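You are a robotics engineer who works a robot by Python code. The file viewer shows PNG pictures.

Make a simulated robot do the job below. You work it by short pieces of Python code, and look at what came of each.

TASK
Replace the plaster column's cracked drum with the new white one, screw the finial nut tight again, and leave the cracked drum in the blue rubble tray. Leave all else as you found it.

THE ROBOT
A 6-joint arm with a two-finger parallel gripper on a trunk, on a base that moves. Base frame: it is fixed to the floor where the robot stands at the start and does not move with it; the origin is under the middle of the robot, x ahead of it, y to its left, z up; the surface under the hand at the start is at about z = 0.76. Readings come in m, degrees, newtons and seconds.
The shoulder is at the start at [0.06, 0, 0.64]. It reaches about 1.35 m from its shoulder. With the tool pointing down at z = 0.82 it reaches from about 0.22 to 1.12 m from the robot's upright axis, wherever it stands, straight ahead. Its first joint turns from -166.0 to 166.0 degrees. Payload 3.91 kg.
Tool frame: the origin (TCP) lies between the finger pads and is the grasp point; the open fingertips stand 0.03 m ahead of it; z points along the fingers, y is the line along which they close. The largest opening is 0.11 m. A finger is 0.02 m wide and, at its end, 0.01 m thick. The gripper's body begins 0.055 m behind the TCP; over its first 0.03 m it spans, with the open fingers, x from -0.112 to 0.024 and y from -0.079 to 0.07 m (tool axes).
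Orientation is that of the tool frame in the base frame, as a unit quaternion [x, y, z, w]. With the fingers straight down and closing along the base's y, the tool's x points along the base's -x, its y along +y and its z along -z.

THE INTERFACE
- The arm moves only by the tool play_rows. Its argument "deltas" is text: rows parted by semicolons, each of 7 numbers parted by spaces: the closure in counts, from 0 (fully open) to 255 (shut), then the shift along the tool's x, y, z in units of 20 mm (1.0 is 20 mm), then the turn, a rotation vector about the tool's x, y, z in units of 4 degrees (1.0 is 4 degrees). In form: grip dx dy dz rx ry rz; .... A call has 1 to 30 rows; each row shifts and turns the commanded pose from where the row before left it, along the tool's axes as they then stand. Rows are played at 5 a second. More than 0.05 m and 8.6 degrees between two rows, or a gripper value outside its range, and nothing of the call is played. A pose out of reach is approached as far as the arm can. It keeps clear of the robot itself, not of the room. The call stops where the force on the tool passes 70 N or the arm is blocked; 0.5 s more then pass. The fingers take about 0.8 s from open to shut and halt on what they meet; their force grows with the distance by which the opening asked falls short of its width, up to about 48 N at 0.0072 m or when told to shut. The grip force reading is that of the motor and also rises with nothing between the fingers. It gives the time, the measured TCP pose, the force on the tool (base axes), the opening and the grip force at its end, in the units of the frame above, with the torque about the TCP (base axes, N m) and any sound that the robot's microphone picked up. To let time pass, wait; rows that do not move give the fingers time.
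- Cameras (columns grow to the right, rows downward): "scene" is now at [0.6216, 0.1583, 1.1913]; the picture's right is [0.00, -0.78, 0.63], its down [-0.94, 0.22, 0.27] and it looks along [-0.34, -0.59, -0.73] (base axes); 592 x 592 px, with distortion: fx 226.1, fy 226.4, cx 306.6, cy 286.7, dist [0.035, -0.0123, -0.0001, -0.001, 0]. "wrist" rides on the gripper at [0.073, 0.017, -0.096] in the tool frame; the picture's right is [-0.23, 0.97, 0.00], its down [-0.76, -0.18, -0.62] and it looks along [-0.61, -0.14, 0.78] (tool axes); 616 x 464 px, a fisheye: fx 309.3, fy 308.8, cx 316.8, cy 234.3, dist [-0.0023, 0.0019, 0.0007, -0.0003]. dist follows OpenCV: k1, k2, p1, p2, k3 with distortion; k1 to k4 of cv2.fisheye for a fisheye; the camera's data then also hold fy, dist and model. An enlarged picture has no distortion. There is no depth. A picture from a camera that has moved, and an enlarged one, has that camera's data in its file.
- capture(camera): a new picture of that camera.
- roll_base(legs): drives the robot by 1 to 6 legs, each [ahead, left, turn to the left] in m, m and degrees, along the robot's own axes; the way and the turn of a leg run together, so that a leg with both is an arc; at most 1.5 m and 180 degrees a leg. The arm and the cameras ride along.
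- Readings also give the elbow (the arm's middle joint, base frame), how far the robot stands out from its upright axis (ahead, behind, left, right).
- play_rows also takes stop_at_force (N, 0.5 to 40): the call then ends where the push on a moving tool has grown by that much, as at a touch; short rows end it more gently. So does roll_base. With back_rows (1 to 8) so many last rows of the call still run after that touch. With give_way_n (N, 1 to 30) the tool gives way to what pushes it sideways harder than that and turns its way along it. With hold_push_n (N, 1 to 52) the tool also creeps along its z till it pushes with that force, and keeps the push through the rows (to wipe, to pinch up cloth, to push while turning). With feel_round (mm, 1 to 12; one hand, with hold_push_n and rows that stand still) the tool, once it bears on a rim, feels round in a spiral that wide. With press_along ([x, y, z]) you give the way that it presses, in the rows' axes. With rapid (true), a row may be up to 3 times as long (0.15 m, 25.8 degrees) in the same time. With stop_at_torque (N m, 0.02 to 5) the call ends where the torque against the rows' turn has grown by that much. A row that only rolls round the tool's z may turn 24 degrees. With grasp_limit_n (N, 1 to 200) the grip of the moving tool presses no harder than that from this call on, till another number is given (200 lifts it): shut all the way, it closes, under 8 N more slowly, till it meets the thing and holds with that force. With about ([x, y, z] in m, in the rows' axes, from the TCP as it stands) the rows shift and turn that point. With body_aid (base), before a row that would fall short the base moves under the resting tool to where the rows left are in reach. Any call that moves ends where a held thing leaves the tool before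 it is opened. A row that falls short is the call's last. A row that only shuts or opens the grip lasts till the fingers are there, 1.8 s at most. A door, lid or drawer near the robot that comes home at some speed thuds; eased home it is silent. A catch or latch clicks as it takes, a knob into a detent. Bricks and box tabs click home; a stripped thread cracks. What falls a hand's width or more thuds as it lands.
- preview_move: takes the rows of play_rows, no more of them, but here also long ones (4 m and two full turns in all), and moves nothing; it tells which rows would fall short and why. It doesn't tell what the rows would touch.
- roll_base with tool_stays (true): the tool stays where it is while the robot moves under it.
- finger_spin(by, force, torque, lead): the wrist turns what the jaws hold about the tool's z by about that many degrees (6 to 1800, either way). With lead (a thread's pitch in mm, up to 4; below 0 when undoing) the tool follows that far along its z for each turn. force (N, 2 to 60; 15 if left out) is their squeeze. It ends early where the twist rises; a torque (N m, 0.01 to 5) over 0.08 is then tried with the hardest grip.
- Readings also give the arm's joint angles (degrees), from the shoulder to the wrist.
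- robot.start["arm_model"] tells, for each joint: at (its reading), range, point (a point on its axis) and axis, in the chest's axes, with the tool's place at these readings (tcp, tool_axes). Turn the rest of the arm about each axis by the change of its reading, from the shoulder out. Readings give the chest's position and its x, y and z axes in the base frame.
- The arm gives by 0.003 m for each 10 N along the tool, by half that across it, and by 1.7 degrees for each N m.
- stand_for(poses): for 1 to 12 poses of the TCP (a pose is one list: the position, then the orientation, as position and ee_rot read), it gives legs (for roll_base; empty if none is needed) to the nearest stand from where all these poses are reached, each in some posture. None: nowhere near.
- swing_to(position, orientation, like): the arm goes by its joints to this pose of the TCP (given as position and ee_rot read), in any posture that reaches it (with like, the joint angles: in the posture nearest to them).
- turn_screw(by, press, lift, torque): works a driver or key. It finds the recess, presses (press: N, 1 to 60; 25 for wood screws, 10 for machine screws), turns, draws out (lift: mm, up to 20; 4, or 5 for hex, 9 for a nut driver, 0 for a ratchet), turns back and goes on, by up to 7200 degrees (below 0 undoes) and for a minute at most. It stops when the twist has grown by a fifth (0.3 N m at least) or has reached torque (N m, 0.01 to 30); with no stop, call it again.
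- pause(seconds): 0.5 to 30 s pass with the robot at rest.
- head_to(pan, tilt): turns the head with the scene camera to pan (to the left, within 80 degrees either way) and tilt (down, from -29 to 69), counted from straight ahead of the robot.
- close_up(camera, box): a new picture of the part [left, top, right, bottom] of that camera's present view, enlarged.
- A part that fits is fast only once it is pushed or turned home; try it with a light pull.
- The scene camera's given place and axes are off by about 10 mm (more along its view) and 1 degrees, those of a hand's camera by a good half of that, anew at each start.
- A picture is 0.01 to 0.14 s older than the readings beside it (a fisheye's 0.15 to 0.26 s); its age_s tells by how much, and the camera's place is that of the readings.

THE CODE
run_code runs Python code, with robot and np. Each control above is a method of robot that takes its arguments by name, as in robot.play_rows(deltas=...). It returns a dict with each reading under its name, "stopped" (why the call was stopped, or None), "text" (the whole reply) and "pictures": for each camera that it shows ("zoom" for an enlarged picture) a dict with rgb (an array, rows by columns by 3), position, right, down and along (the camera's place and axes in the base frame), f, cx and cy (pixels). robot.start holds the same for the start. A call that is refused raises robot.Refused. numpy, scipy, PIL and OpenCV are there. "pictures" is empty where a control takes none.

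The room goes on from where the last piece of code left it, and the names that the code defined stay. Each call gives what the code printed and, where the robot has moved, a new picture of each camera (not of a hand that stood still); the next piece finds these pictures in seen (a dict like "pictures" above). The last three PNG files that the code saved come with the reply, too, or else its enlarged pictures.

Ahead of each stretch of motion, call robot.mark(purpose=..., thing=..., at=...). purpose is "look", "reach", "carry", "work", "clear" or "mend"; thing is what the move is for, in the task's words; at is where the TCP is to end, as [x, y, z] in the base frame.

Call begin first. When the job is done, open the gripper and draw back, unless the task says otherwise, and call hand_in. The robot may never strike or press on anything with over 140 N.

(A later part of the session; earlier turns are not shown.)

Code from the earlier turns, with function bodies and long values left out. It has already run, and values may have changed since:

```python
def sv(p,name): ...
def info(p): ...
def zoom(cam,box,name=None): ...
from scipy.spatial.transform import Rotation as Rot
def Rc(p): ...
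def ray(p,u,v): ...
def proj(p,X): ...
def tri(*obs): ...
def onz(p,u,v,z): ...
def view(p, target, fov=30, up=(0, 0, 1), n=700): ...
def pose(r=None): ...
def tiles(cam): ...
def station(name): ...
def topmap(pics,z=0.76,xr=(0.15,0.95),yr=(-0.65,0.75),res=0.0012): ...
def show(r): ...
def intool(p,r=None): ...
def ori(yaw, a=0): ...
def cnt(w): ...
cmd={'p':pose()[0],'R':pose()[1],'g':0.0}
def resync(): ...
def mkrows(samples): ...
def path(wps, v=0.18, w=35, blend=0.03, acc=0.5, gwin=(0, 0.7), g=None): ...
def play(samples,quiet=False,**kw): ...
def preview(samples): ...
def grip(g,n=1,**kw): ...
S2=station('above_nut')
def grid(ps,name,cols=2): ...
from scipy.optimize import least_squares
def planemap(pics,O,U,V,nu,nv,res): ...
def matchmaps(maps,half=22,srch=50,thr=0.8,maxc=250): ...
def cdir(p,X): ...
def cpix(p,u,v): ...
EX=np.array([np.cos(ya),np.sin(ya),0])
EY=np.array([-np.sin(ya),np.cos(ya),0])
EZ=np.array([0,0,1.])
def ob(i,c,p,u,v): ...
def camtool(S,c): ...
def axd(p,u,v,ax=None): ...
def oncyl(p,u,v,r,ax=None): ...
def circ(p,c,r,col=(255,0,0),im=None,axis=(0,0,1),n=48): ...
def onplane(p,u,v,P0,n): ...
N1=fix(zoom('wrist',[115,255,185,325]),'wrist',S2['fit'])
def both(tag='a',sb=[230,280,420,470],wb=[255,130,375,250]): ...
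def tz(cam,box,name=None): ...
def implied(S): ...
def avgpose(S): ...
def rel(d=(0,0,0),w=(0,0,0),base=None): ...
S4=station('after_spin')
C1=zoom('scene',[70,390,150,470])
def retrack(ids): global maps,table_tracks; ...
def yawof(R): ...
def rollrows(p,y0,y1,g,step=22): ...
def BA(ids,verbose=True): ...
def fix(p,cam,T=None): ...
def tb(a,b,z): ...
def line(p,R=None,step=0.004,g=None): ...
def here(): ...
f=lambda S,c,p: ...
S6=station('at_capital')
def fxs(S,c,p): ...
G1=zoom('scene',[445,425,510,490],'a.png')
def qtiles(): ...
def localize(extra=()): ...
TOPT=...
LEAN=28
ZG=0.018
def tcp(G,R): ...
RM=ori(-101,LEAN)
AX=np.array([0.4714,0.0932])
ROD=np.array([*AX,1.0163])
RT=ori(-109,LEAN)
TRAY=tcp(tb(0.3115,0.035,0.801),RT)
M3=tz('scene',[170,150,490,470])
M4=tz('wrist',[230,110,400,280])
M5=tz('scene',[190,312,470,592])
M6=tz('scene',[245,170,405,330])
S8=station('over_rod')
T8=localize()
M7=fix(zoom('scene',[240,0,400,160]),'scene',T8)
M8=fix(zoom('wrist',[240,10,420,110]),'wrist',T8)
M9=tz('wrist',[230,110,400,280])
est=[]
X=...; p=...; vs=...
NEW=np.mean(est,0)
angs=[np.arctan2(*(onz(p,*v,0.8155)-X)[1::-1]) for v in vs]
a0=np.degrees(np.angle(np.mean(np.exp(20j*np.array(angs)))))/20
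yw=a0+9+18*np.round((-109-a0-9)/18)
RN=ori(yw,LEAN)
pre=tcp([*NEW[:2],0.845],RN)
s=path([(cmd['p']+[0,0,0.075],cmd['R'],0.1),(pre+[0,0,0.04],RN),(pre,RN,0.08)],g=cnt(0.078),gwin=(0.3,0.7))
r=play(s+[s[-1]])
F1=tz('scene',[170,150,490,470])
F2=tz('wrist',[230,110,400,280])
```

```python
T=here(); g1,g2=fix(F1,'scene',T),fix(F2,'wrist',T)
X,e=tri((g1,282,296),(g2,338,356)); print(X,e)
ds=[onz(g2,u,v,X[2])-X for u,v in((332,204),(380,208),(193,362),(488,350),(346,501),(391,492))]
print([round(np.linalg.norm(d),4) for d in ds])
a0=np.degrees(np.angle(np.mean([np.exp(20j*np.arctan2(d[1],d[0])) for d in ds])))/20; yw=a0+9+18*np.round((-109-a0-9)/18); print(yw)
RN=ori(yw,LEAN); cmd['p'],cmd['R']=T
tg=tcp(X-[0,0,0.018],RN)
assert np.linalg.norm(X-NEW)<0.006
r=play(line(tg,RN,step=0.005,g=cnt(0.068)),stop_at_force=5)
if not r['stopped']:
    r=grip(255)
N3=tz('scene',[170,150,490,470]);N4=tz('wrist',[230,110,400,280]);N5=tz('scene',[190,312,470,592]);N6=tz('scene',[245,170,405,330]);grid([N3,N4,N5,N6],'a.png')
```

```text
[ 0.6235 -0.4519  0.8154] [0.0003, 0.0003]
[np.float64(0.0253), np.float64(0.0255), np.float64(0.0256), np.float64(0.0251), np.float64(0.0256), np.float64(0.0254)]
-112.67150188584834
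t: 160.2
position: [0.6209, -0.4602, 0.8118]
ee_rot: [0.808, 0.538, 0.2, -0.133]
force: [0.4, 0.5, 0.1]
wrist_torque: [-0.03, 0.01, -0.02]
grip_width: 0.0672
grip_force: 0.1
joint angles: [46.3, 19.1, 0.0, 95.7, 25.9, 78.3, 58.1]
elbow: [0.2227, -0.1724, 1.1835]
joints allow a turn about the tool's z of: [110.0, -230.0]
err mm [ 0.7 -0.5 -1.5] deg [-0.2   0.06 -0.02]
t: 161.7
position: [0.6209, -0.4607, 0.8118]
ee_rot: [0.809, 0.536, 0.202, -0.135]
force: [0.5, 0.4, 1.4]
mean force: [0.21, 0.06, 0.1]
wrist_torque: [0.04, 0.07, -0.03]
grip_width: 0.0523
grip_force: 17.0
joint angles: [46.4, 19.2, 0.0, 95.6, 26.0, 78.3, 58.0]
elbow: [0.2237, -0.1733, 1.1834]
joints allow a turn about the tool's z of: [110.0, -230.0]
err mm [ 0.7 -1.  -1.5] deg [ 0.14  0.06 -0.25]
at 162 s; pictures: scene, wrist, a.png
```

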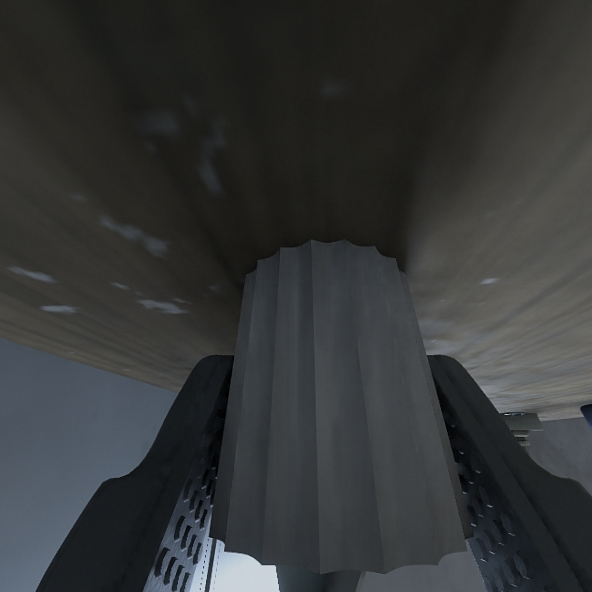

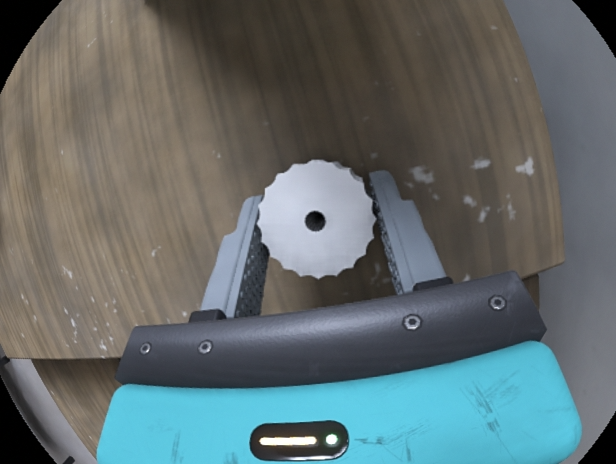

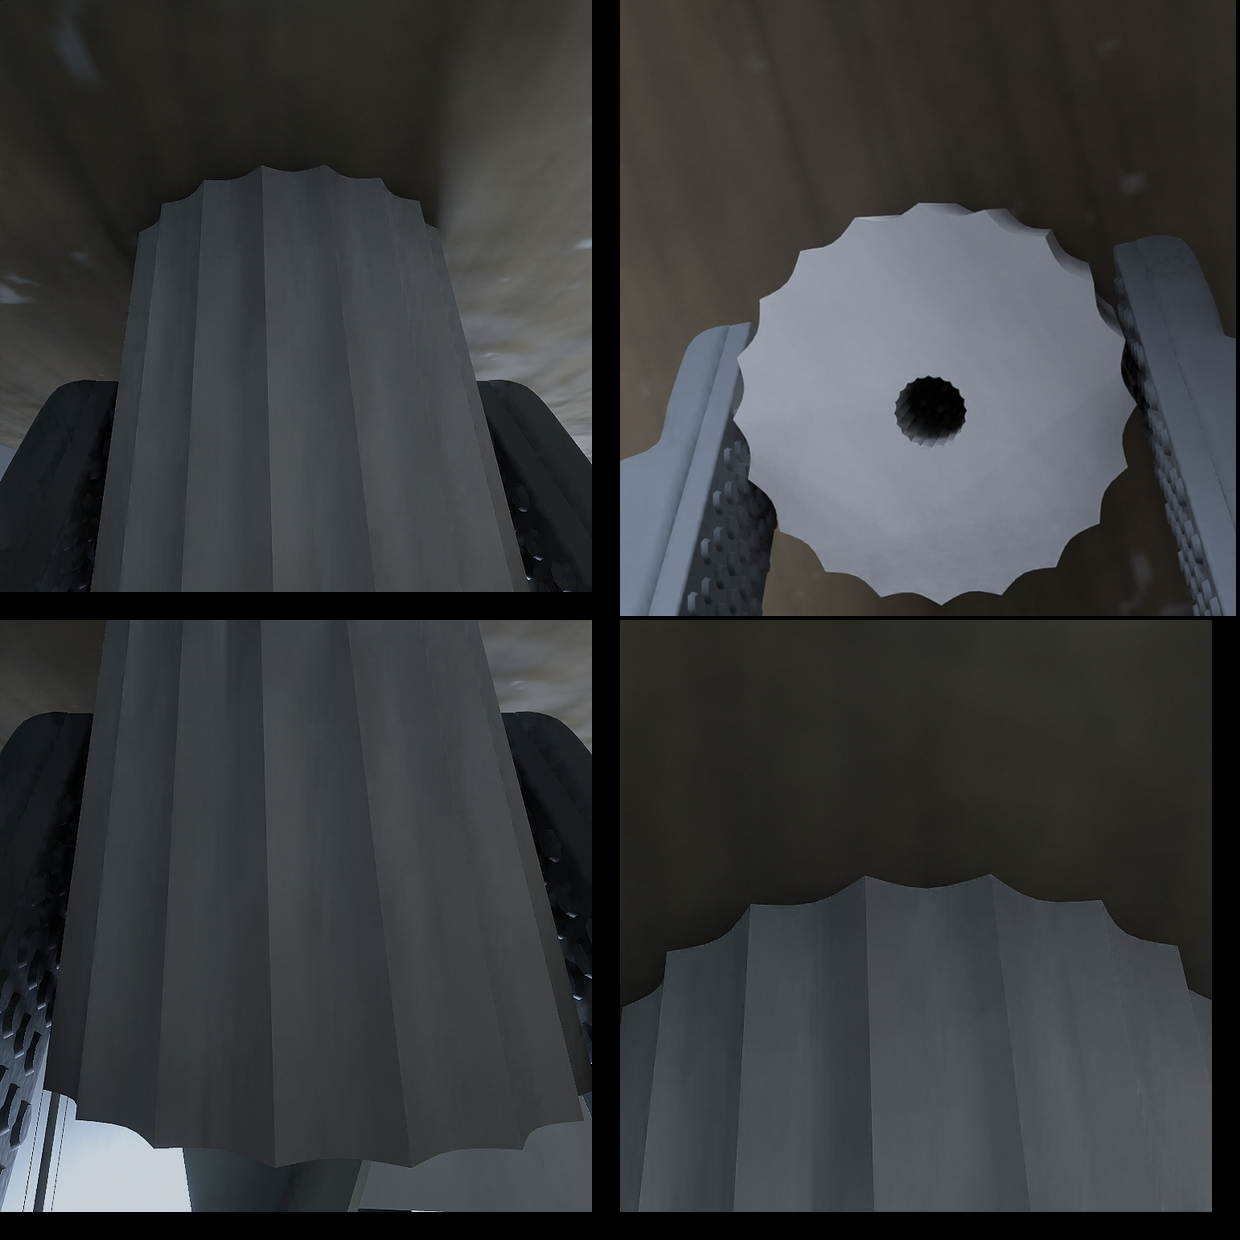

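```python
cmd['p'],cmd['R']=here()
tg=tcp([*AX,1.0163+0.036+0.007],RM)
robot.mark(purpose='carry',thing='new white drum',at=list(tcp([*AX,0.8975],RM)))
s=path([(cmd['p']+[0,0,0.04],cmd['R'],0.08),(tb(0.61,-0.16,1.02),ori(-108,LEAN)),(tb(0.45,0.15,1.098),RM),(tg+[0,0,0.02],RM,0.12),(tg,RM,0.04)]); preview(s)
r=play(s+[s[-1]]*2)
T=localize()
N3=tz('scene',[240,0,400,160]);N4=tz('wrist',[230,110,400,280]);N5=tz('scene',[190,312,470,592]);N6=tz('scene',[245,170,405,330]);grid([N3,N4,N5,N6],'a.png')
```

```text
28 rows; every row is in reach
t: 168.5
position: [0.4675, 0.0861, 1.0718]
ee_rot: [0.747, 0.619, 0.186, -0.153]
force: [-1.3, -0.3, -0.9]
mean force: [0.08, -0.14, -1.03]
wrist_torque: [0.02, 0.0, -0.01]
grip_width: 0.0523
grip_force: 17.4
joint angles: [1.3, -20.1, 0.0, 110.6, 27.6, 85.0, 98.1]
elbow: [-0.1036, 0.0029, 1.2129]
joints allow a turn about the tool's z of: [70.0, -270.0]
err mm [-2.3  1.2 -3.4] deg [-0.13 -0.07  0.27]
loc n 123 med 0.25 corr [-0.5 -0.6  0.3  1.1  0.7 -1. ] sd [0.26 0.22 0.21 0.51 0.69 0.28] 
 P [0.4672 0.0854 1.0721] yaw -100.81 z axis [ 0.0876  0.46   -0.8836]
at 169 s; pictures: scene, wrist, a.png
```

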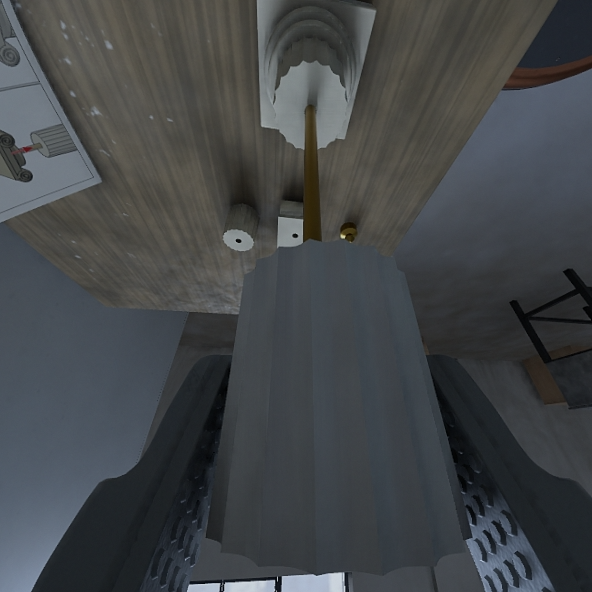

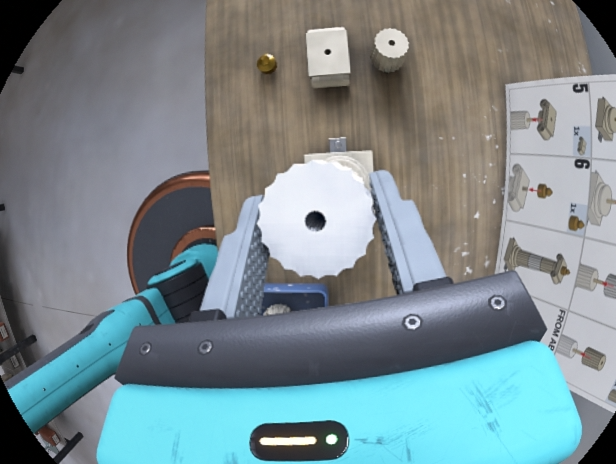

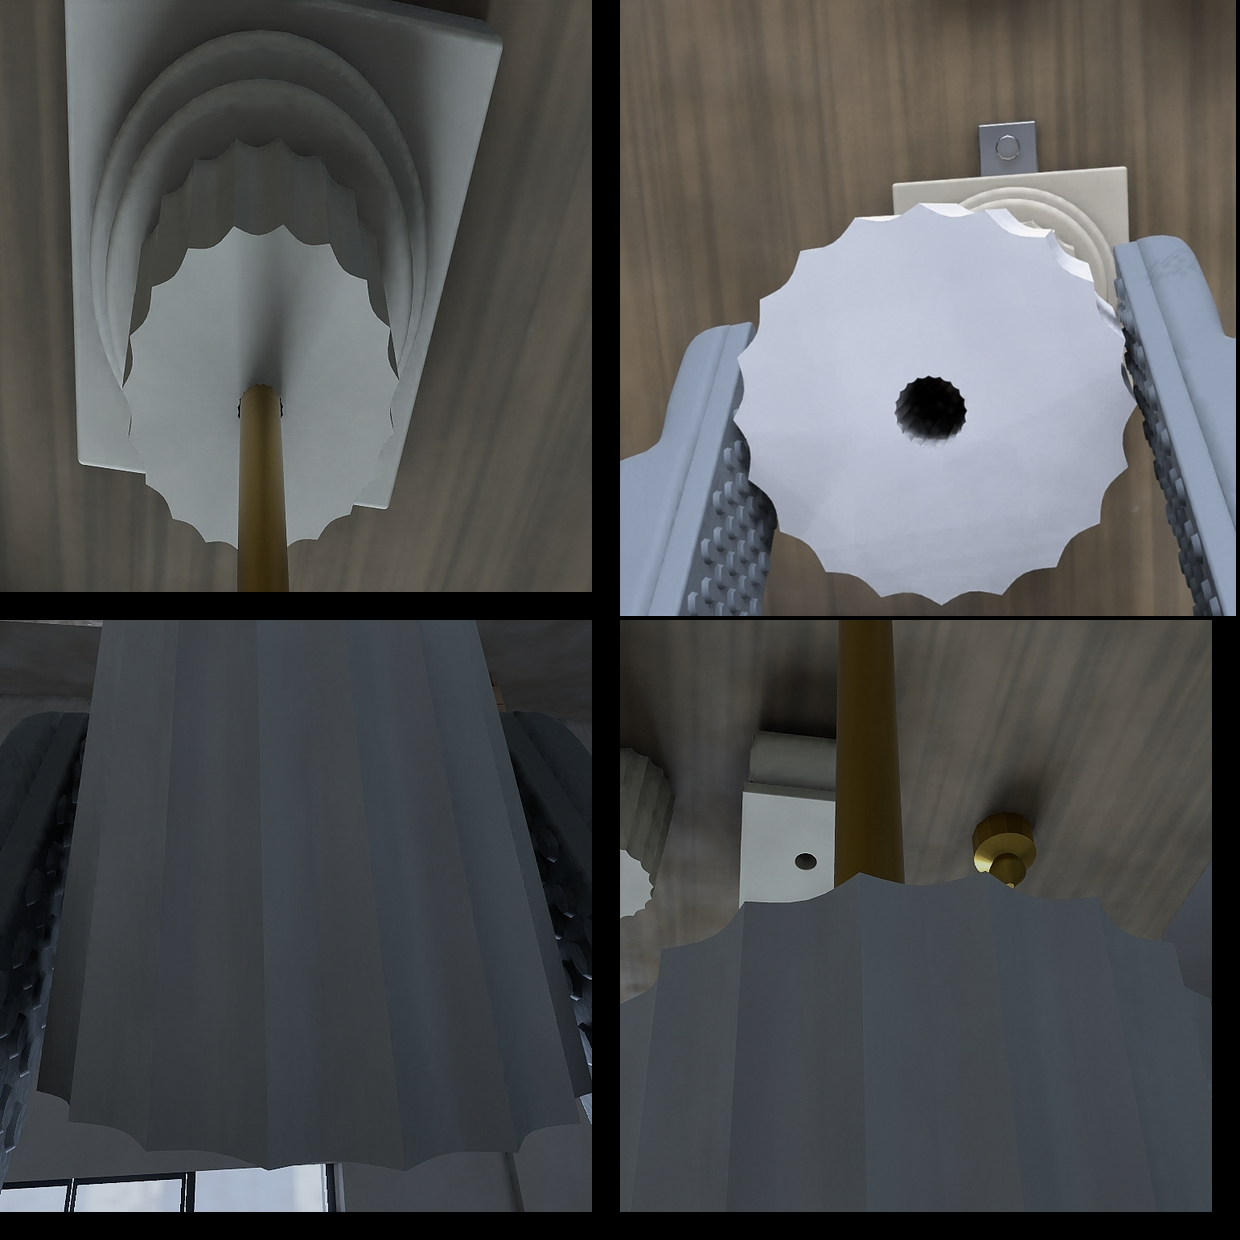

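```python
def fitdrum(T,top0,yaw0,obs,rt,rb,H=0.0555):
    # obs: (picture in tool frame, cam, 't'/'b'/'h', [pixels]); result in the base frame
    ang=np.radians(9+18*np.arange(20))
    def model(x):
        R=Rot.from_rotvec(x[3:6])*Rot.from_euler('z',yaw0,degrees=True); c=top0+x[:3]
        ring=np.c_[np.cos(ang),np.sin(ang),0*ang]
        return {'t':c+R.apply(ring*x[6]),'b':c+R.apply(ring*x[7]-[0,0,x[8]]),'h':c[None]},R,c
    x0=np.r_[np.zeros(6),rt,rb,H]; M=model(x0)[0]; O=[]
    for p,cam,k,px in obs:
        q=fix(p,cam,T); pr=proj(q,M[k]); O.append((q,k,[int(np.argmin(np.linalg.norm(pr-v,axis=1))) for v in px],np.array(px,float)))
    def fn(x):
        M=model(x)[0]; return np.concatenate([((proj(q,M[k][ii])-px)/q['f']/0.0012).ravel() for q,k,ii,px in O]+[(x[6:]-x0[6:])/0.0003])
    s=least_squares(fn,x0,x_scale=0.001,loss='soft_l1'); M,R,c=model(s.x)
    print('idx',[o[2] for o in O]); print('res',np.abs(s.fun).max().round(1),np.median(np.abs(s.fun)).round(2),'dims',s.x[6:].round(4))
    b=c-R.apply([0,0,s.x[8]]); print('top',c.round(4),'bottom',b.round(4),'up',R.apply([0,0,1]).round(4),'yaw',R.as_euler('zyx',degrees=True)[0].round(2))
    return b,R
oldb,oldR=fitdrum(T8,T8[0]+T8[1].apply([0,0,ZG])+[0,0,0.018],-101,[(M4,'wrist','t',[(181,254),(141,301),(118,360),(116,422),(131,481),(210,572),(265,596),(325,603),(438,564),(481,520),(508,464)]),(M4,'wrist','h',[(311,410)]),
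 (M6,'scene','b',[(124,274),(237,244),(362,241),(474,267),(550,313)]),(M5,'scene','t',[(38,453),(69,483),(145,511),(264,529),(399,531),(510,515)])],0.0252,0.0266)
newb,newR=fitdrum(T,T[0]+T[1].apply([0,0,ZG])+[0,0,0.0195],-101,[(N4,'wrist','t',[(180,252),(140,299),(117,357),(113,419),(129,480),(207,573),(262,598),(321,605),(382,595),(436,567),(480,523),(508,467)]),(N4,'wrist','h',[(310,412)]),
 (N6,'scene','b',[(41,329),(124,282),(240,253),(365,251),(478,277),(553,323)]),(N5,'scene','t',[(37,470),(69,501),(147,530),(269,550),(406,550),(519,533),(579,503)])],0.0252,0.0266)
def side(p,u,v,T_):
    o,d=ray(fix(p,'scene',T_),u,v); n=np.array([-d[1],d[0]])/np.linalg.norm(d[:2]); return round(float((AX-o[:2])@n),4)
print('rod lateral check',side(N6,249,245,T),side(N6,245,5,T),side(N3,261,410,T),side(M6,281,245,T8), onz(fix(N3,'scene',T),261,408,0.8615),onz(M7,276,383,0.8615))
d=[onz(fix(N3,'scene',T),u,v,0.8615)-np.r_[AX,0] for u,v in((234,226),(285,224),(132,331),(390,327),(173,520),(319,541))]
print('bottom drum arris',np.degrees(np.angle(np.mean([np.exp(20j*np.arctan2(x[1],x[0])) for x in d])))/20)
```

```text
idx [[11, 12, 13, 14, 15, 17, 18, 19, 1, 2, 3], [0], [1, 0, 19, 18, 17], [3, 2, 1, 0, 19, 18]]
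res 3.0 0.61 dims [0.0251 0.0269 0.0546]
top [0.4719 0.0932 1.0804] bottom [0.4719 0.093  1.0258] up [0.0009 0.0033 1.    ] yaw -100.36
idx [[11, 12, 13, 14, 15, 17, 18, 19, 0, 1, 2, 3], [0], [2, 1, 0, 19, 18, 17], [3, 2, 1, 0, 19, 18, 17]]
res 2.7 0.69 dims [0.0251 0.027  0.0547]
top [0.4684 0.0925 1.0747] bottom [0.4686 0.0925 1.0201] up [-0.0037  0.0006  1.    ] yaw -100.49
rod lateral check 0.0005 0.0004 0.0001 0.0001 [0.4715 0.0932 0.8615] [0.4713 0.093  0.8615]
bottom drum arris -0.9692764476137233
at 169 s; pictures: none, as the robot has not moved
```

```python
def hold(T,b,R): return T[1].inv().apply(b-T[0]),T[1].inv()*R
def goal(H,b,R):
    Rt=R*H[1].inv(); return np.array(b)-Rt.apply(H[0]),Rt
def where(T,H):
    b=T[0]+T[1].apply(H[0]); R=T[1]*H[1]; print('part bottom',b.round(4),'off mm',((b[:2]-AX)*1000).round(1),'up',R.apply([0,0,1]).round(4),'yaw',R.as_euler('zyx',degrees=True)[0].round(2)); return b,R
Rz=lambda y:Rot.from_euler('z',y,degrees=True)
HN=hold(T,newb,newR); cmd['p'],cmd['R']=T
p,R=goal(HN,[AX[0]+0.0003,AX[1],1.0188],Rz(-100.2))
s=line(p,R,step=0.002); r=play(s+[s[-1]],stop_at_force=4)
T=localize(); where(T,HN)
N7=tz('scene',[245,170,405,330]); q=fix(N7,'scene',T); im=q['rgb'].copy()
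for z in np.arange(0.96,1.02,0.01): circ(q,[*AX,z],0.004,im=im,n=16)
grid([im],'a.png',1)
```

```text
t: 169.4
position: [0.4696, 0.0861, 1.0717]
ee_rot: [0.747, 0.619, 0.186, -0.153]
force: [0.2, 0.3, -2.0]
wrist_torque: [-0.01, 0.04, -0.02]
grip_width: 0.0523
grip_force: 17.7
joint angles: [1.1, -19.8, 0.0, 110.4, 27.6, 84.8, 98.2]
elbow: [-0.099, 0.0045, 1.2129]
joints allow a turn about the tool's z of: [70.0, -270.0]
err mm [-0.9  0.1  0.9] deg [-0.09 -0.31 -0.21]
loc n 120 med 0.2 corr [-1.2 -0.3  0.4 -0.9 -0.9 -0.4] sd [0.26 0.2  0.21 0.48 0.69 0.28] 
 P [0.4692 0.0863 1.0718] yaw -100.79 z axis [ 0.0886  0.4582 -0.8844]
part bottom [0.4707 0.0934 1.0198] off mm [-0.7  0.2] up [-0.005   0.0027  1.    ] yaw -100.47
at 169 s; pictures: scene, wrist, a.png
```

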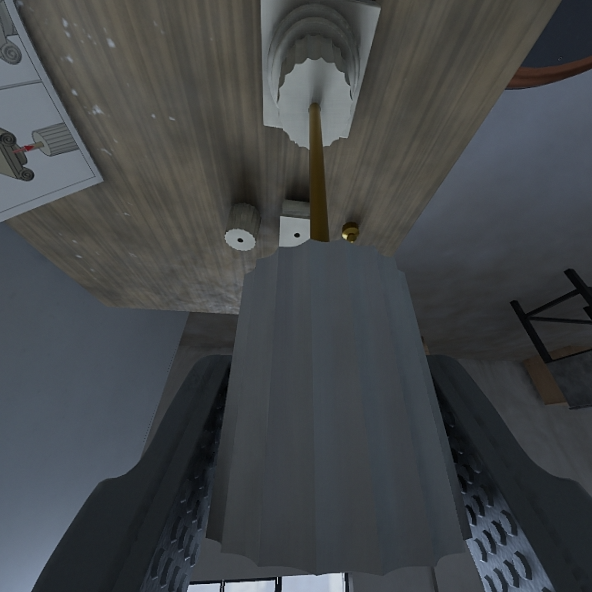

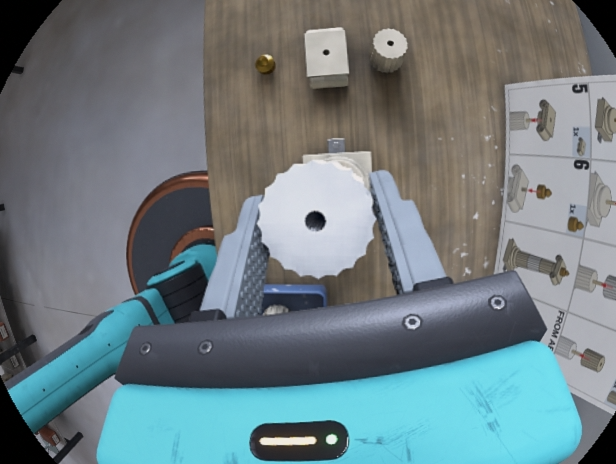

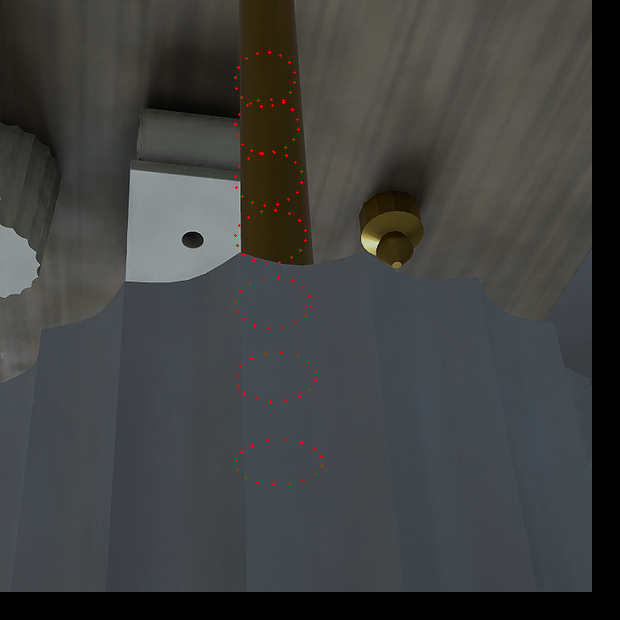

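```python
p0=cmd['p']+[0.0003,0,0]
s=[(p0-[0,0,d],cmd['R'],255) for d in (0.001,0.002,0.0035,0.005,0.007,0.009,0.012,0.016,0.021,0.026,0.031)]
r=play(s,stop_at_force=6)
where(here(),HN)
N8=tz('wrist',[230,110,400,280]);N7=tz('scene',[245,170,405,330]);grid([N7,N8],'a.png')
```

```text
t: 172.0
position: [0.4705, 0.0868, 1.0397]
ee_rot: [0.747, 0.619, 0.186, -0.153]
force: [-0.2, -0.6, -1.1]
wrist_torque: [-0.03, 0.0, -0.02]
grip_width: 0.0523
grip_force: 17.4
joint angles: [1.1, -19.9, 0.0, 113.7, 27.7, 82.0, 96.7]
elbow: [-0.0988, 0.0038, 1.2157]
joints allow a turn about the tool's z of: [70.0, -260.0]
err mm [-0.3  0.8 -0.1] deg [-0.09 -0.31 -0.21]
part bottom [0.4719 0.0935 0.9882] off mm [0.5 0.3] up [-0.0045  0.0025  1.    ] yaw -100.47
at 172 s; pictures: scene, wrist, a.png
```

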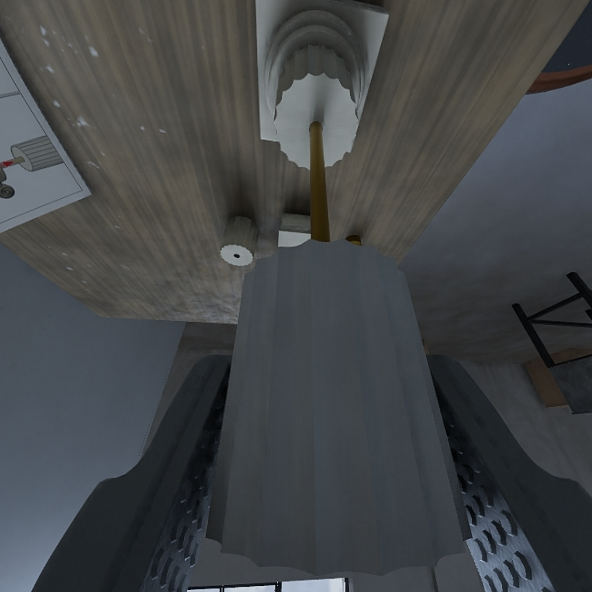

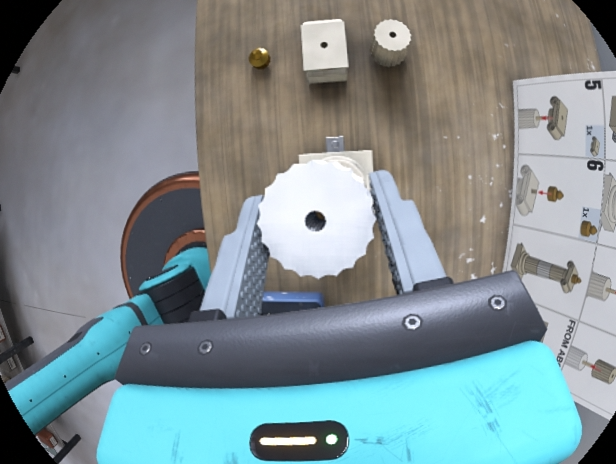

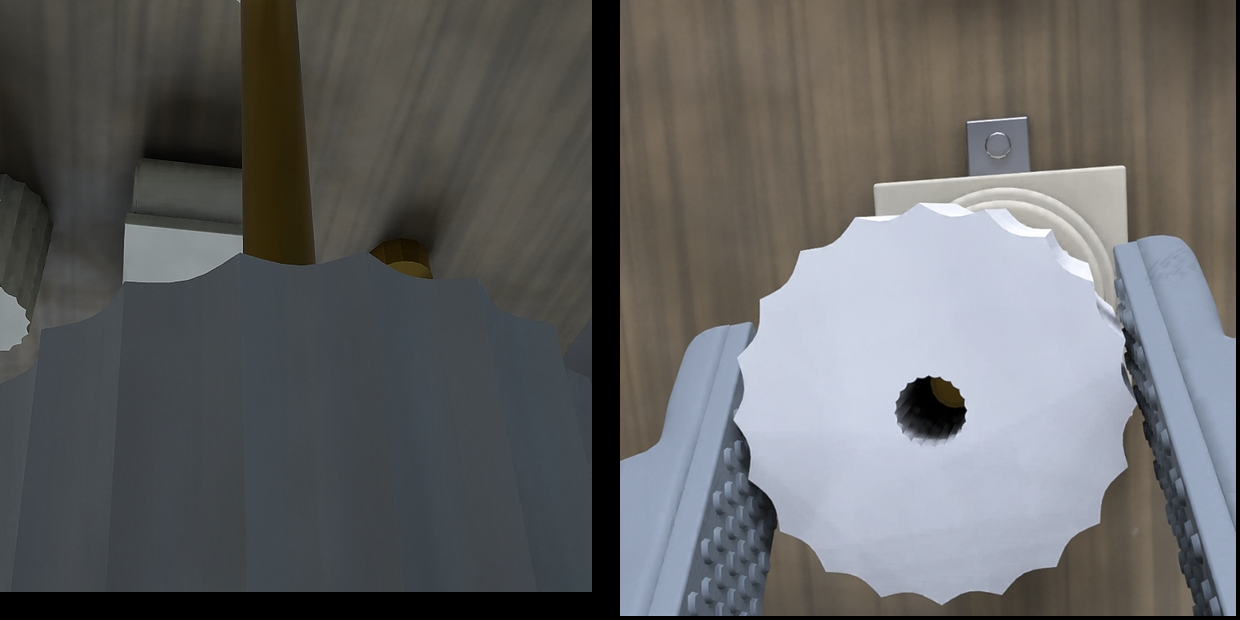

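```python
p0=cmd['p'].copy()
ds=list(np.linspace(0,0.118,24)[1:])+list(0.118+0.0023*np.arange(1,8))
r=play([(p0-[0,0,d],cmd['R'],255) for d in ds],stop_at_force=6)
T=here(); where(T,HN)
N8=tz('wrist',[230,110,400,280]);N7=tz('scene',[225,150,425,350]);grid([N7,N8],'a.png')
```

```text
STOPPED stopped in row 30: the force on the tool changed by as much as was asked; the commanded pose now lies on the row's line, as far along as the tool got
t: 178.4
position: [0.4693, 0.0854, 0.914]
ee_rot: [0.747, 0.619, 0.186, -0.153]
force: [0.1, -1.1, 0.1]
wrist_torque: [0.01, 0.02, -0.03]
grip_width: 0.0523
grip_force: 17.3
joint angles: [1.2, -18.7, 0.0, 126.1, 29.4, 70.0, 89.9]
elbow: [-0.0866, 0.0025, 1.2145]
joints allow a turn about the tool's z of: [80.0, -260.0]
stopped in row 30: the force on the tool changed by as much as was asked; the commanded pose now lies on the row's line, as far along as the tool got
err mm [0. 0. 0.] deg [0. 0. 0.]
part bottom [0.4713 0.093  0.8619] off mm [-0.1 -0.2] up [-0.0046  0.0016  1.    ] yaw -100.45
at 178 s; pictures: scene, wrist, a.png
```

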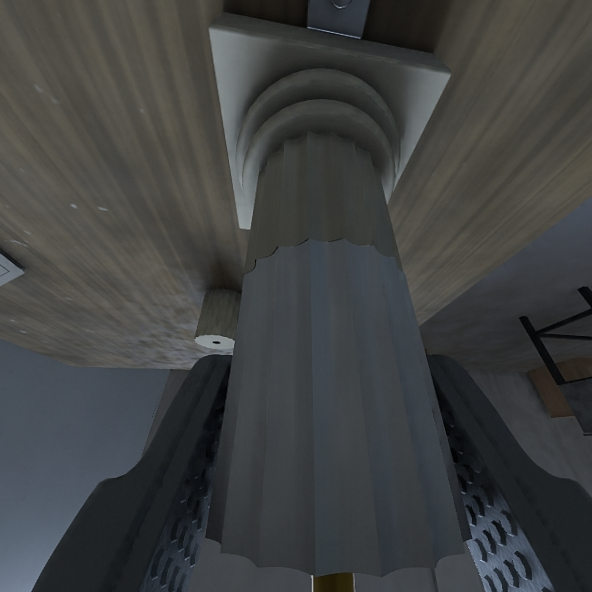

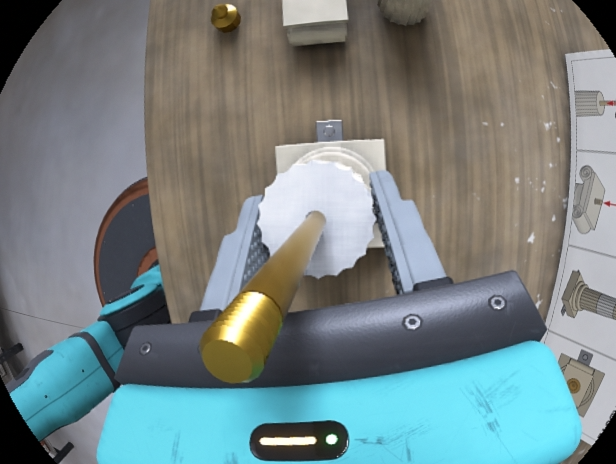

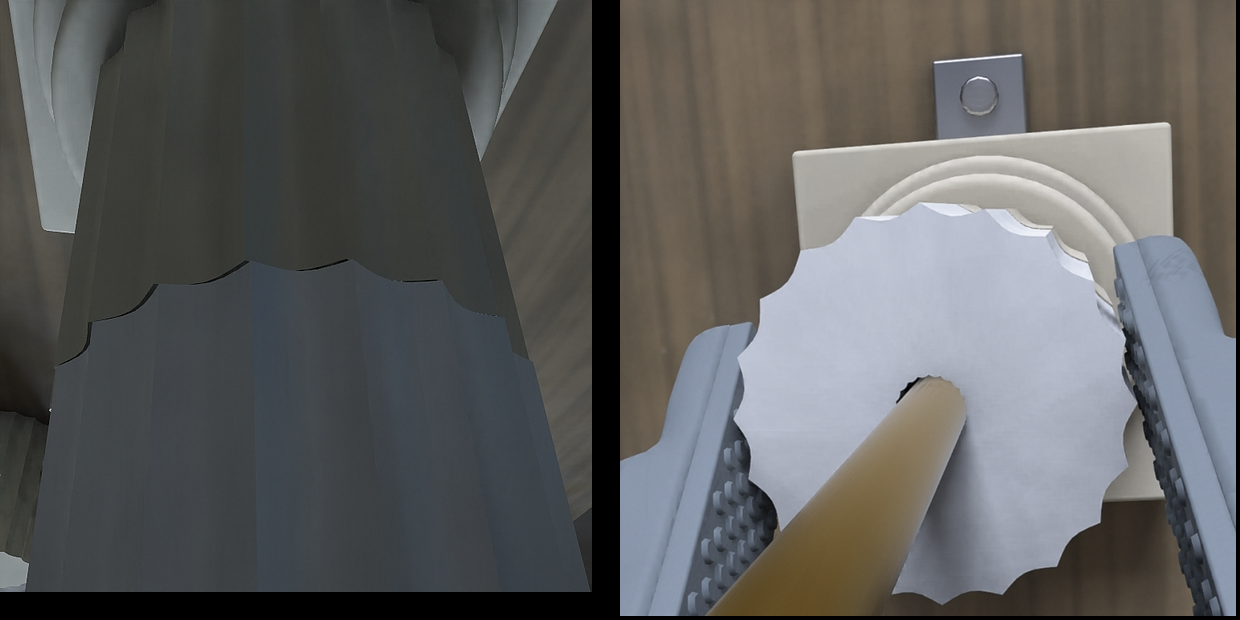

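```python
cmd['p'],cmd['R']=T
robot.mark(purpose='clear',thing='new white drum',at=list(cmd['p']))
grip(cnt(0.072),quiet=True)
print(onz(M8,485,278,0.8155),TOPT[0])
RTOP=ori(-28.6); tg=TOPT[0].copy()
robot.mark(purpose='reach',thing='top drum',at=list(tg))
back=-np.array([np.cos(np.radians(79)),np.sin(np.radians(79)),0])
s=path([(cmd['p']+[0,0,0.04]+0.004*back,RM,0.08),(tcp([*AX,1.075],RM)+0.004*back,ori(-99,26),0.13),(tb(0.48,0.40,1.075),ori(-70,12)),(tg+[0,0,0.075],RTOP),(tg,RTOP,0.07)]); preview(s)
r=play(s+[s[-1]])
K5=tz('scene',[180,290,480,590]);K6=tz('wrist',[225,120,415,310]); grid([K5,K6],'a.png')
```

```text
err mm [-0.6 -0.3  0. ] deg [-0.02 -0.03 -0.03]
[0.609  0.2446 0.8155] [0.60997304 0.24473876 0.82245484]
27 rows; every row is in reach
t: 185.4
position: [0.6084, 0.246, 0.8218]
ee_rot: [0.245, 0.969, -0.002, 0.0]
force: [0.4, -0.3, 0.2]
wrist_torque: [0.01, 0.05, 0.0]
grip_width: 0.072
grip_force: 0.0
joint angles: [-24.3, 4.0, 0.0, 112.1, -0.3, 63.9, 52.8]
elbow: [0.1374, 0.0367, 1.2266]
joints allow a turn about the tool's z of: [120.0, -220.0]
err mm [-1.6  1.3 -0.7] deg [-0.22  0.06  0.22]
at 185 s; pictures: scene, wrist, a.png
```

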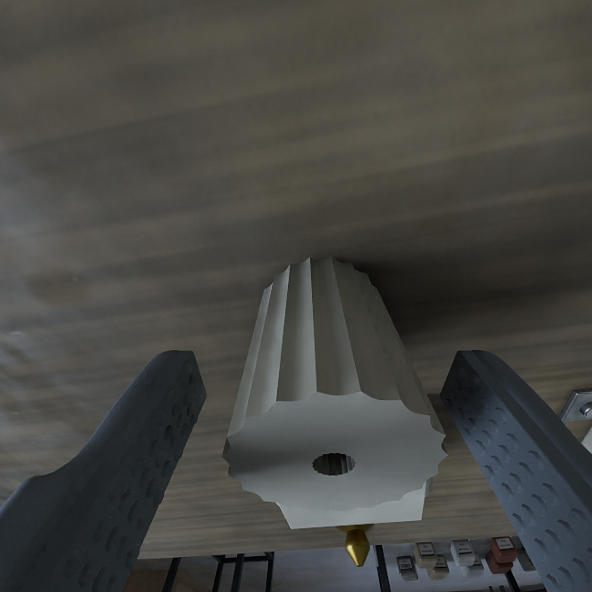

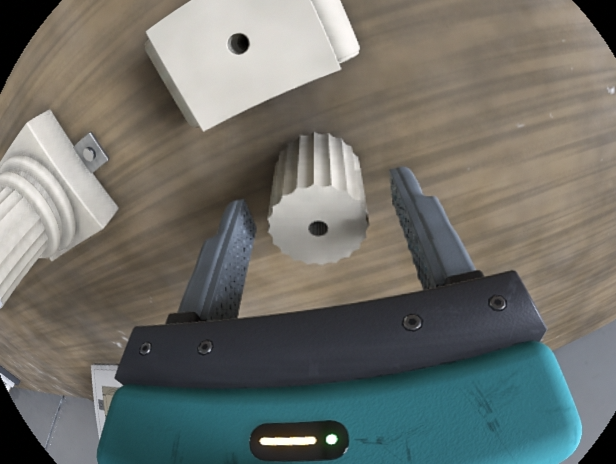

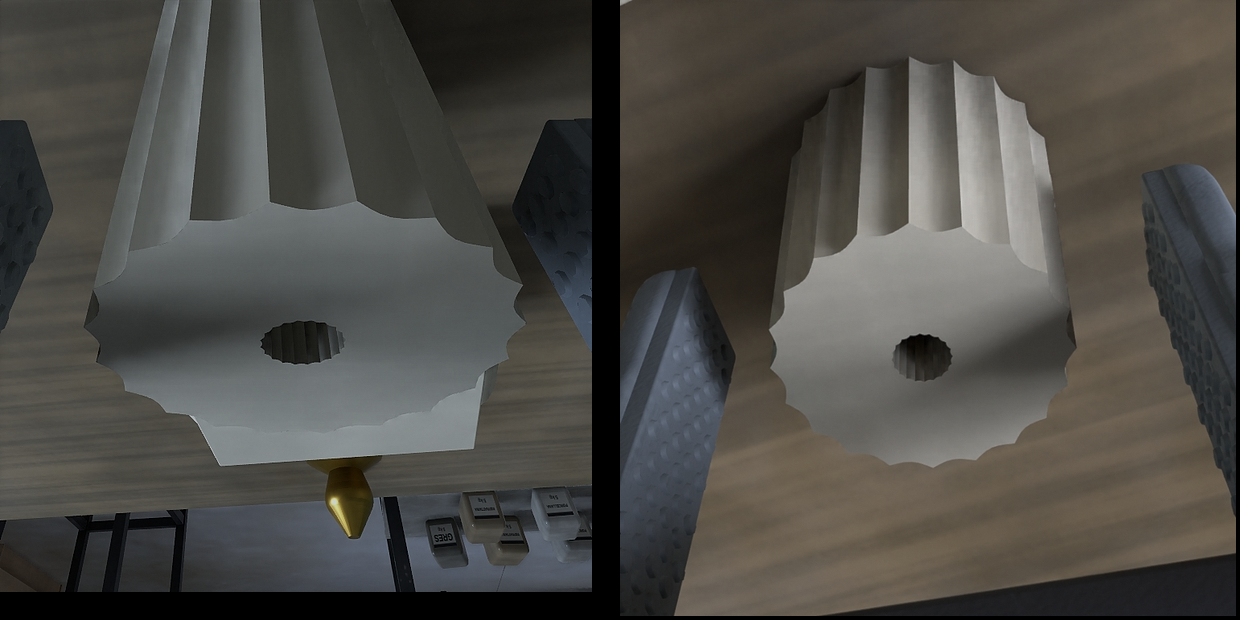

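```python
h,e=tri((K5,302,343),(K6,302,358)); print(h,e)
T=here(); cmd['p']=T[0]; p,_=rel((h[0],h[1],0))
r=play([(p,RTOP,cnt(0.062)),(p,RTOP,cnt(0.055)),(p,RTOP,255)])
assert 0.043<r['grip_width']<0.05
robot.mark(purpose='carry',thing='top drum',at=[*AX,0.979])
tg=np.array([*AX,1.0855])
s=path([(cmd['p']+[0,0,0.03],RTOP,0.07),(tb(0.485,0.41,1.11),RTOP),(tg+[0,0,0.03],RTOP),(tg,RTOP,0.04)]); preview(s)
r=play(s+[s[-1]]*2)
T=localize()
K5=tz('scene',[180,290,480,590]);K6=tz('wrist',[225,120,415,310]);K7=tz('scene',[245,170,405,330]);K8=tz('wrist',[265,60,375,170]); grid([K5,K6,K7,K8],'a.png')
```

```text
[-0.0006 -0.0005  0.0065] [0.0, 0.0]
t: 187.6
position: [0.6104, 0.2449, 0.8226]
ee_rot: [0.245, 0.969, -0.002, -0.001]
force: [-0.1, 1.9, 0.6]
mean force: [-0.21, -0.06, 0.24]
wrist_torque: [-0.01, 0.02, 0.0]
grip_width: 0.0463
grip_force: 17.6
joint angles: [-24.1, 4.0, 0.0, 112.0, -0.1, 64.1, 52.5]
elbow: [0.1411, 0.0378, 1.2265]
joints allow a turn about the tool's z of: [120.0, -220.0]
err mm [ 1.3 -0.4  0.7] deg [-0.19  0.17  0.22]
21 rows; every row is in reach
t: 192.8
position: [0.4742, 0.0908, 1.0867]
ee_rot: [0.245, 0.969, -0.001, -0.001]
force: [0.6, -0.2, -1.2]
mean force: [0.02, -0.25, -1.25]
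wrist_torque: [0.02, 0.01, -0.01]
grip_width: 0.0463
grip_force: 17.4
joint angles: [-12.6, -16.3, 0.0, 103.7, -0.1, 92.7, 41.0]
elbow: [-0.0599, -0.028, 1.2183]
joints allow a turn about the tool's z of: [130.0, -210.0]
err mm [ 2.8 -2.4  1.2] deg [-0.08  0.14  0.22]
loc n 308 med 0.16 corr [ 0.1 -0.3 -0.1 -0.6  0.3 -0.3] sd [0.17 0.1  0.06 0.2  0.47 0.1 ] 
 P [0.4739 0.0915 1.0865] yaw -28.41 z axis [-0.0036 -0.0031 -1.    ]
at 193 s; pictures: scene, wrist, a.png
```

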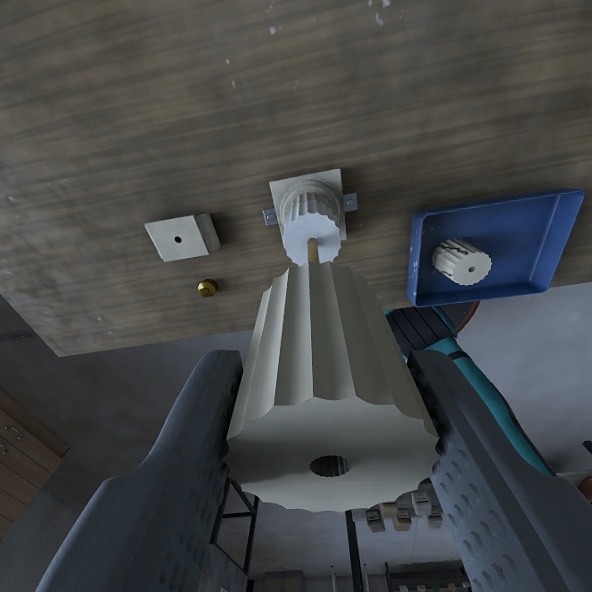

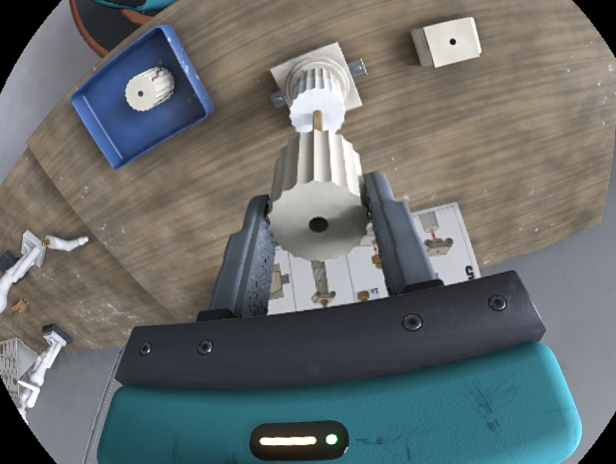

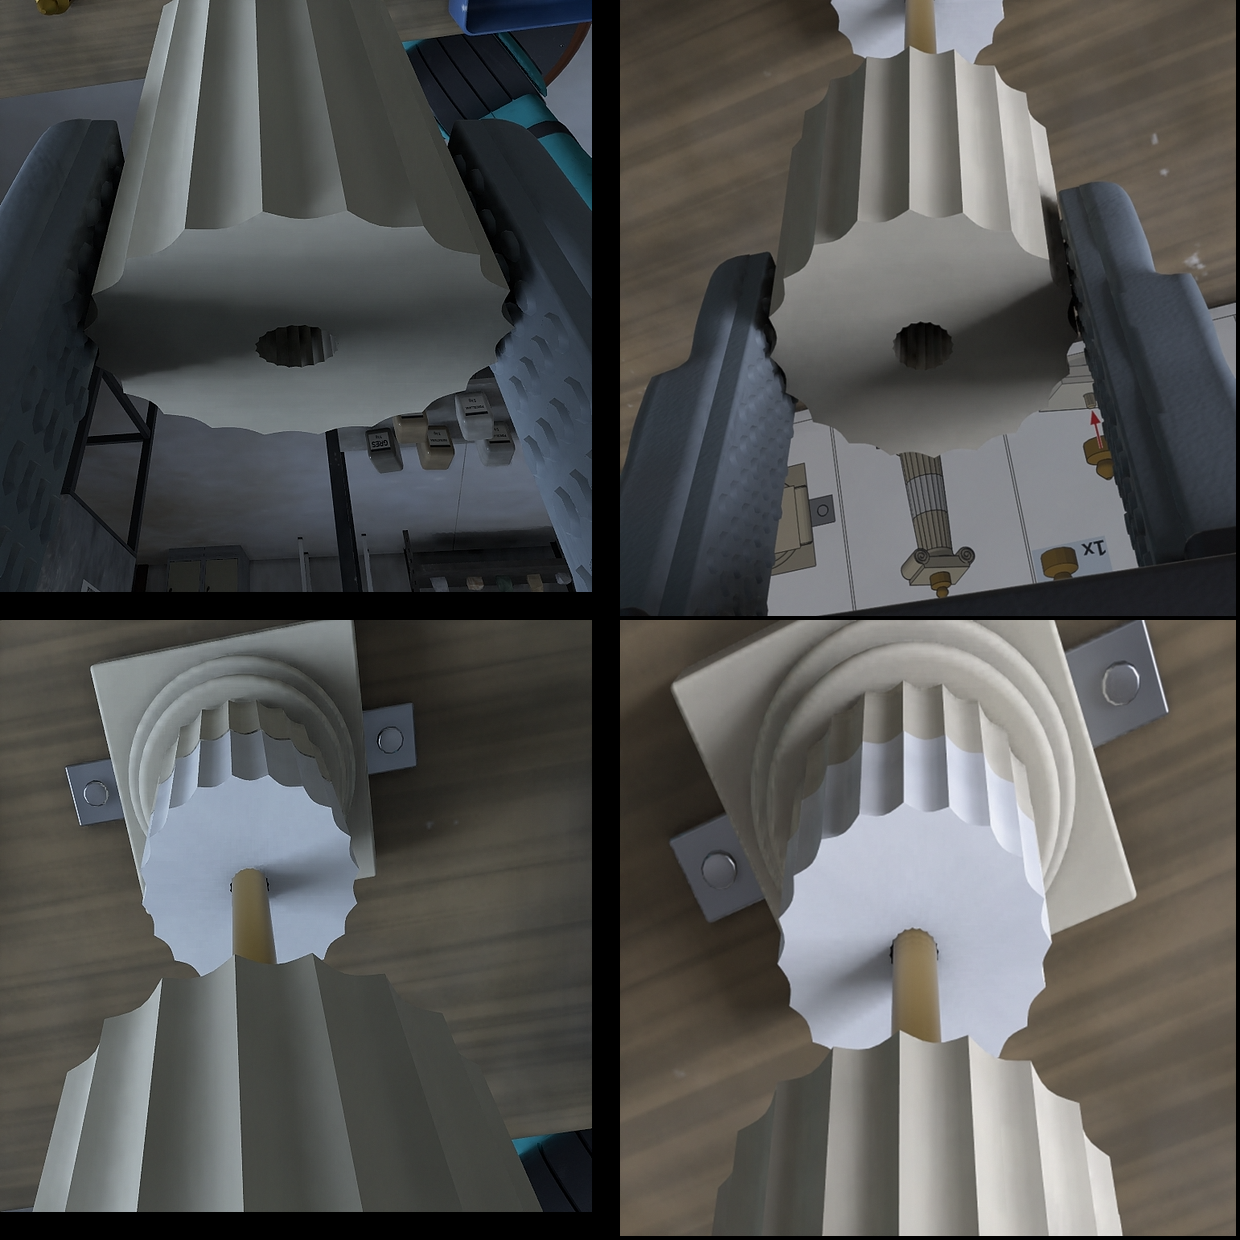

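```python
tb_,tR=fitdrum(T,T[0]-[0,0,0.0072],-28.5,[(K5,'scene','t',[(184,228),(263,210),(348,210),(422,224),(480,253)]),(K5,'scene','h',[(297,347)]),(K6,'wrist','h',[(303,347)]),(K6,'wrist','t',[(238,222),(289,209),(343,212),(391,231),(314,457),(361,449)]),
 (K7,'scene','b',[(104,399),(162,358),(236,333),(313,333),(385,354),(443,393)]),(K8,'wrist','b',[(157,464),(213,428),(280,410),(349,416),(411,441),(460,483)])],0.0230,0.0251,0.055)
print('mid hole',tri((fix(K7,'scene',T),249,266),(fix(K8,'wrist',T),295,331)),'lateral',side(K7,254,335,T),axd(fix(K8,'wrist',T),296,405))
HT=hold(T,tb_,tR); where(T,HT)
```

```text
idx [[1, 0, 19, 18, 17], [0], [0], [10, 9, 8, 7, 19, 0], [2, 1, 0, 19, 18, 17], [11, 10, 9, 8, 7, 6]]
res 4.2 0.51 dims [0.0227 0.0251 0.0546]
top [0.4728 0.092  1.0796] bottom [0.4727 0.0921 1.025 ] up [ 0.0023 -0.0027  1.    ] yaw -27.82
mid hole (array([0.4713, 0.0935, 0.9166]), [0.0002, 0.0002]) lateral -0.0 (0.0003, 0.9552)
part bottom [0.4727 0.0921 1.025 ] off mm [ 1.3 -1.1] up [ 0.0023 -0.0027  1.    ] yaw -27.82
at 193 s; pictures: none, as the robot has not moved
```

```python
cmd['p'],cmd['R']=T
p,R=goal(HT,[0.4713,0.0934,1.0205],Rz(-28.3))
s=line(p,R,step=0.002)
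ds=[0.0015,0.003,0.005,0.007,0.010]+list(np.linspace(0.010,0.098,18)[1:])+list(0.098+0.0026*np.arange(1,6))
s+=[(p-[0,0,d],R,255) for d in ds]; print(len(s))
r=play(s,stop_at_force=6)
T=here(); where(T,HT)
K7=tz('scene',[245,170,405,330]);K6=tz('wrist',[225,90,415,280]); grid([K7,K6],'a.png')
```

```text
30
STOPPED stopped in row 11: the force on the tool changed by as much as was asked; the commanded pose now lies on the row's line, as far along as the tool got
t: 195.6
position: [0.4722, 0.0924, 1.0658]
ee_rot: [0.25, 0.968, -0.002, -0.002]
force: [-0.1, 0.2, -0.8]
wrist_torque: [0.0, -0.02, 0.0]
grip_width: 0.0463
grip_force: 17.8
joint angles: [-12.8, -16.6, 0.0, 106.2, -0.1, 90.6, 41.7]
elbow: [-0.0617, -0.0282, 1.2211]
joints allow a turn about the tool's z of: [130.0, -210.0]
stopped in row 11: the force on the tool changed by as much as was asked; the commanded pose now lies on the row's line, as far along as the tool got
err mm [0. 0. 0.] deg [0. 0. 0.]
part bottom [0.4709 0.0936 1.0038] off mm [-0.5  0.4] up [ 0.0033 -0.0021  1.    ] yaw -28.34
at 196 s; pictures: scene, wrist, a.png
```

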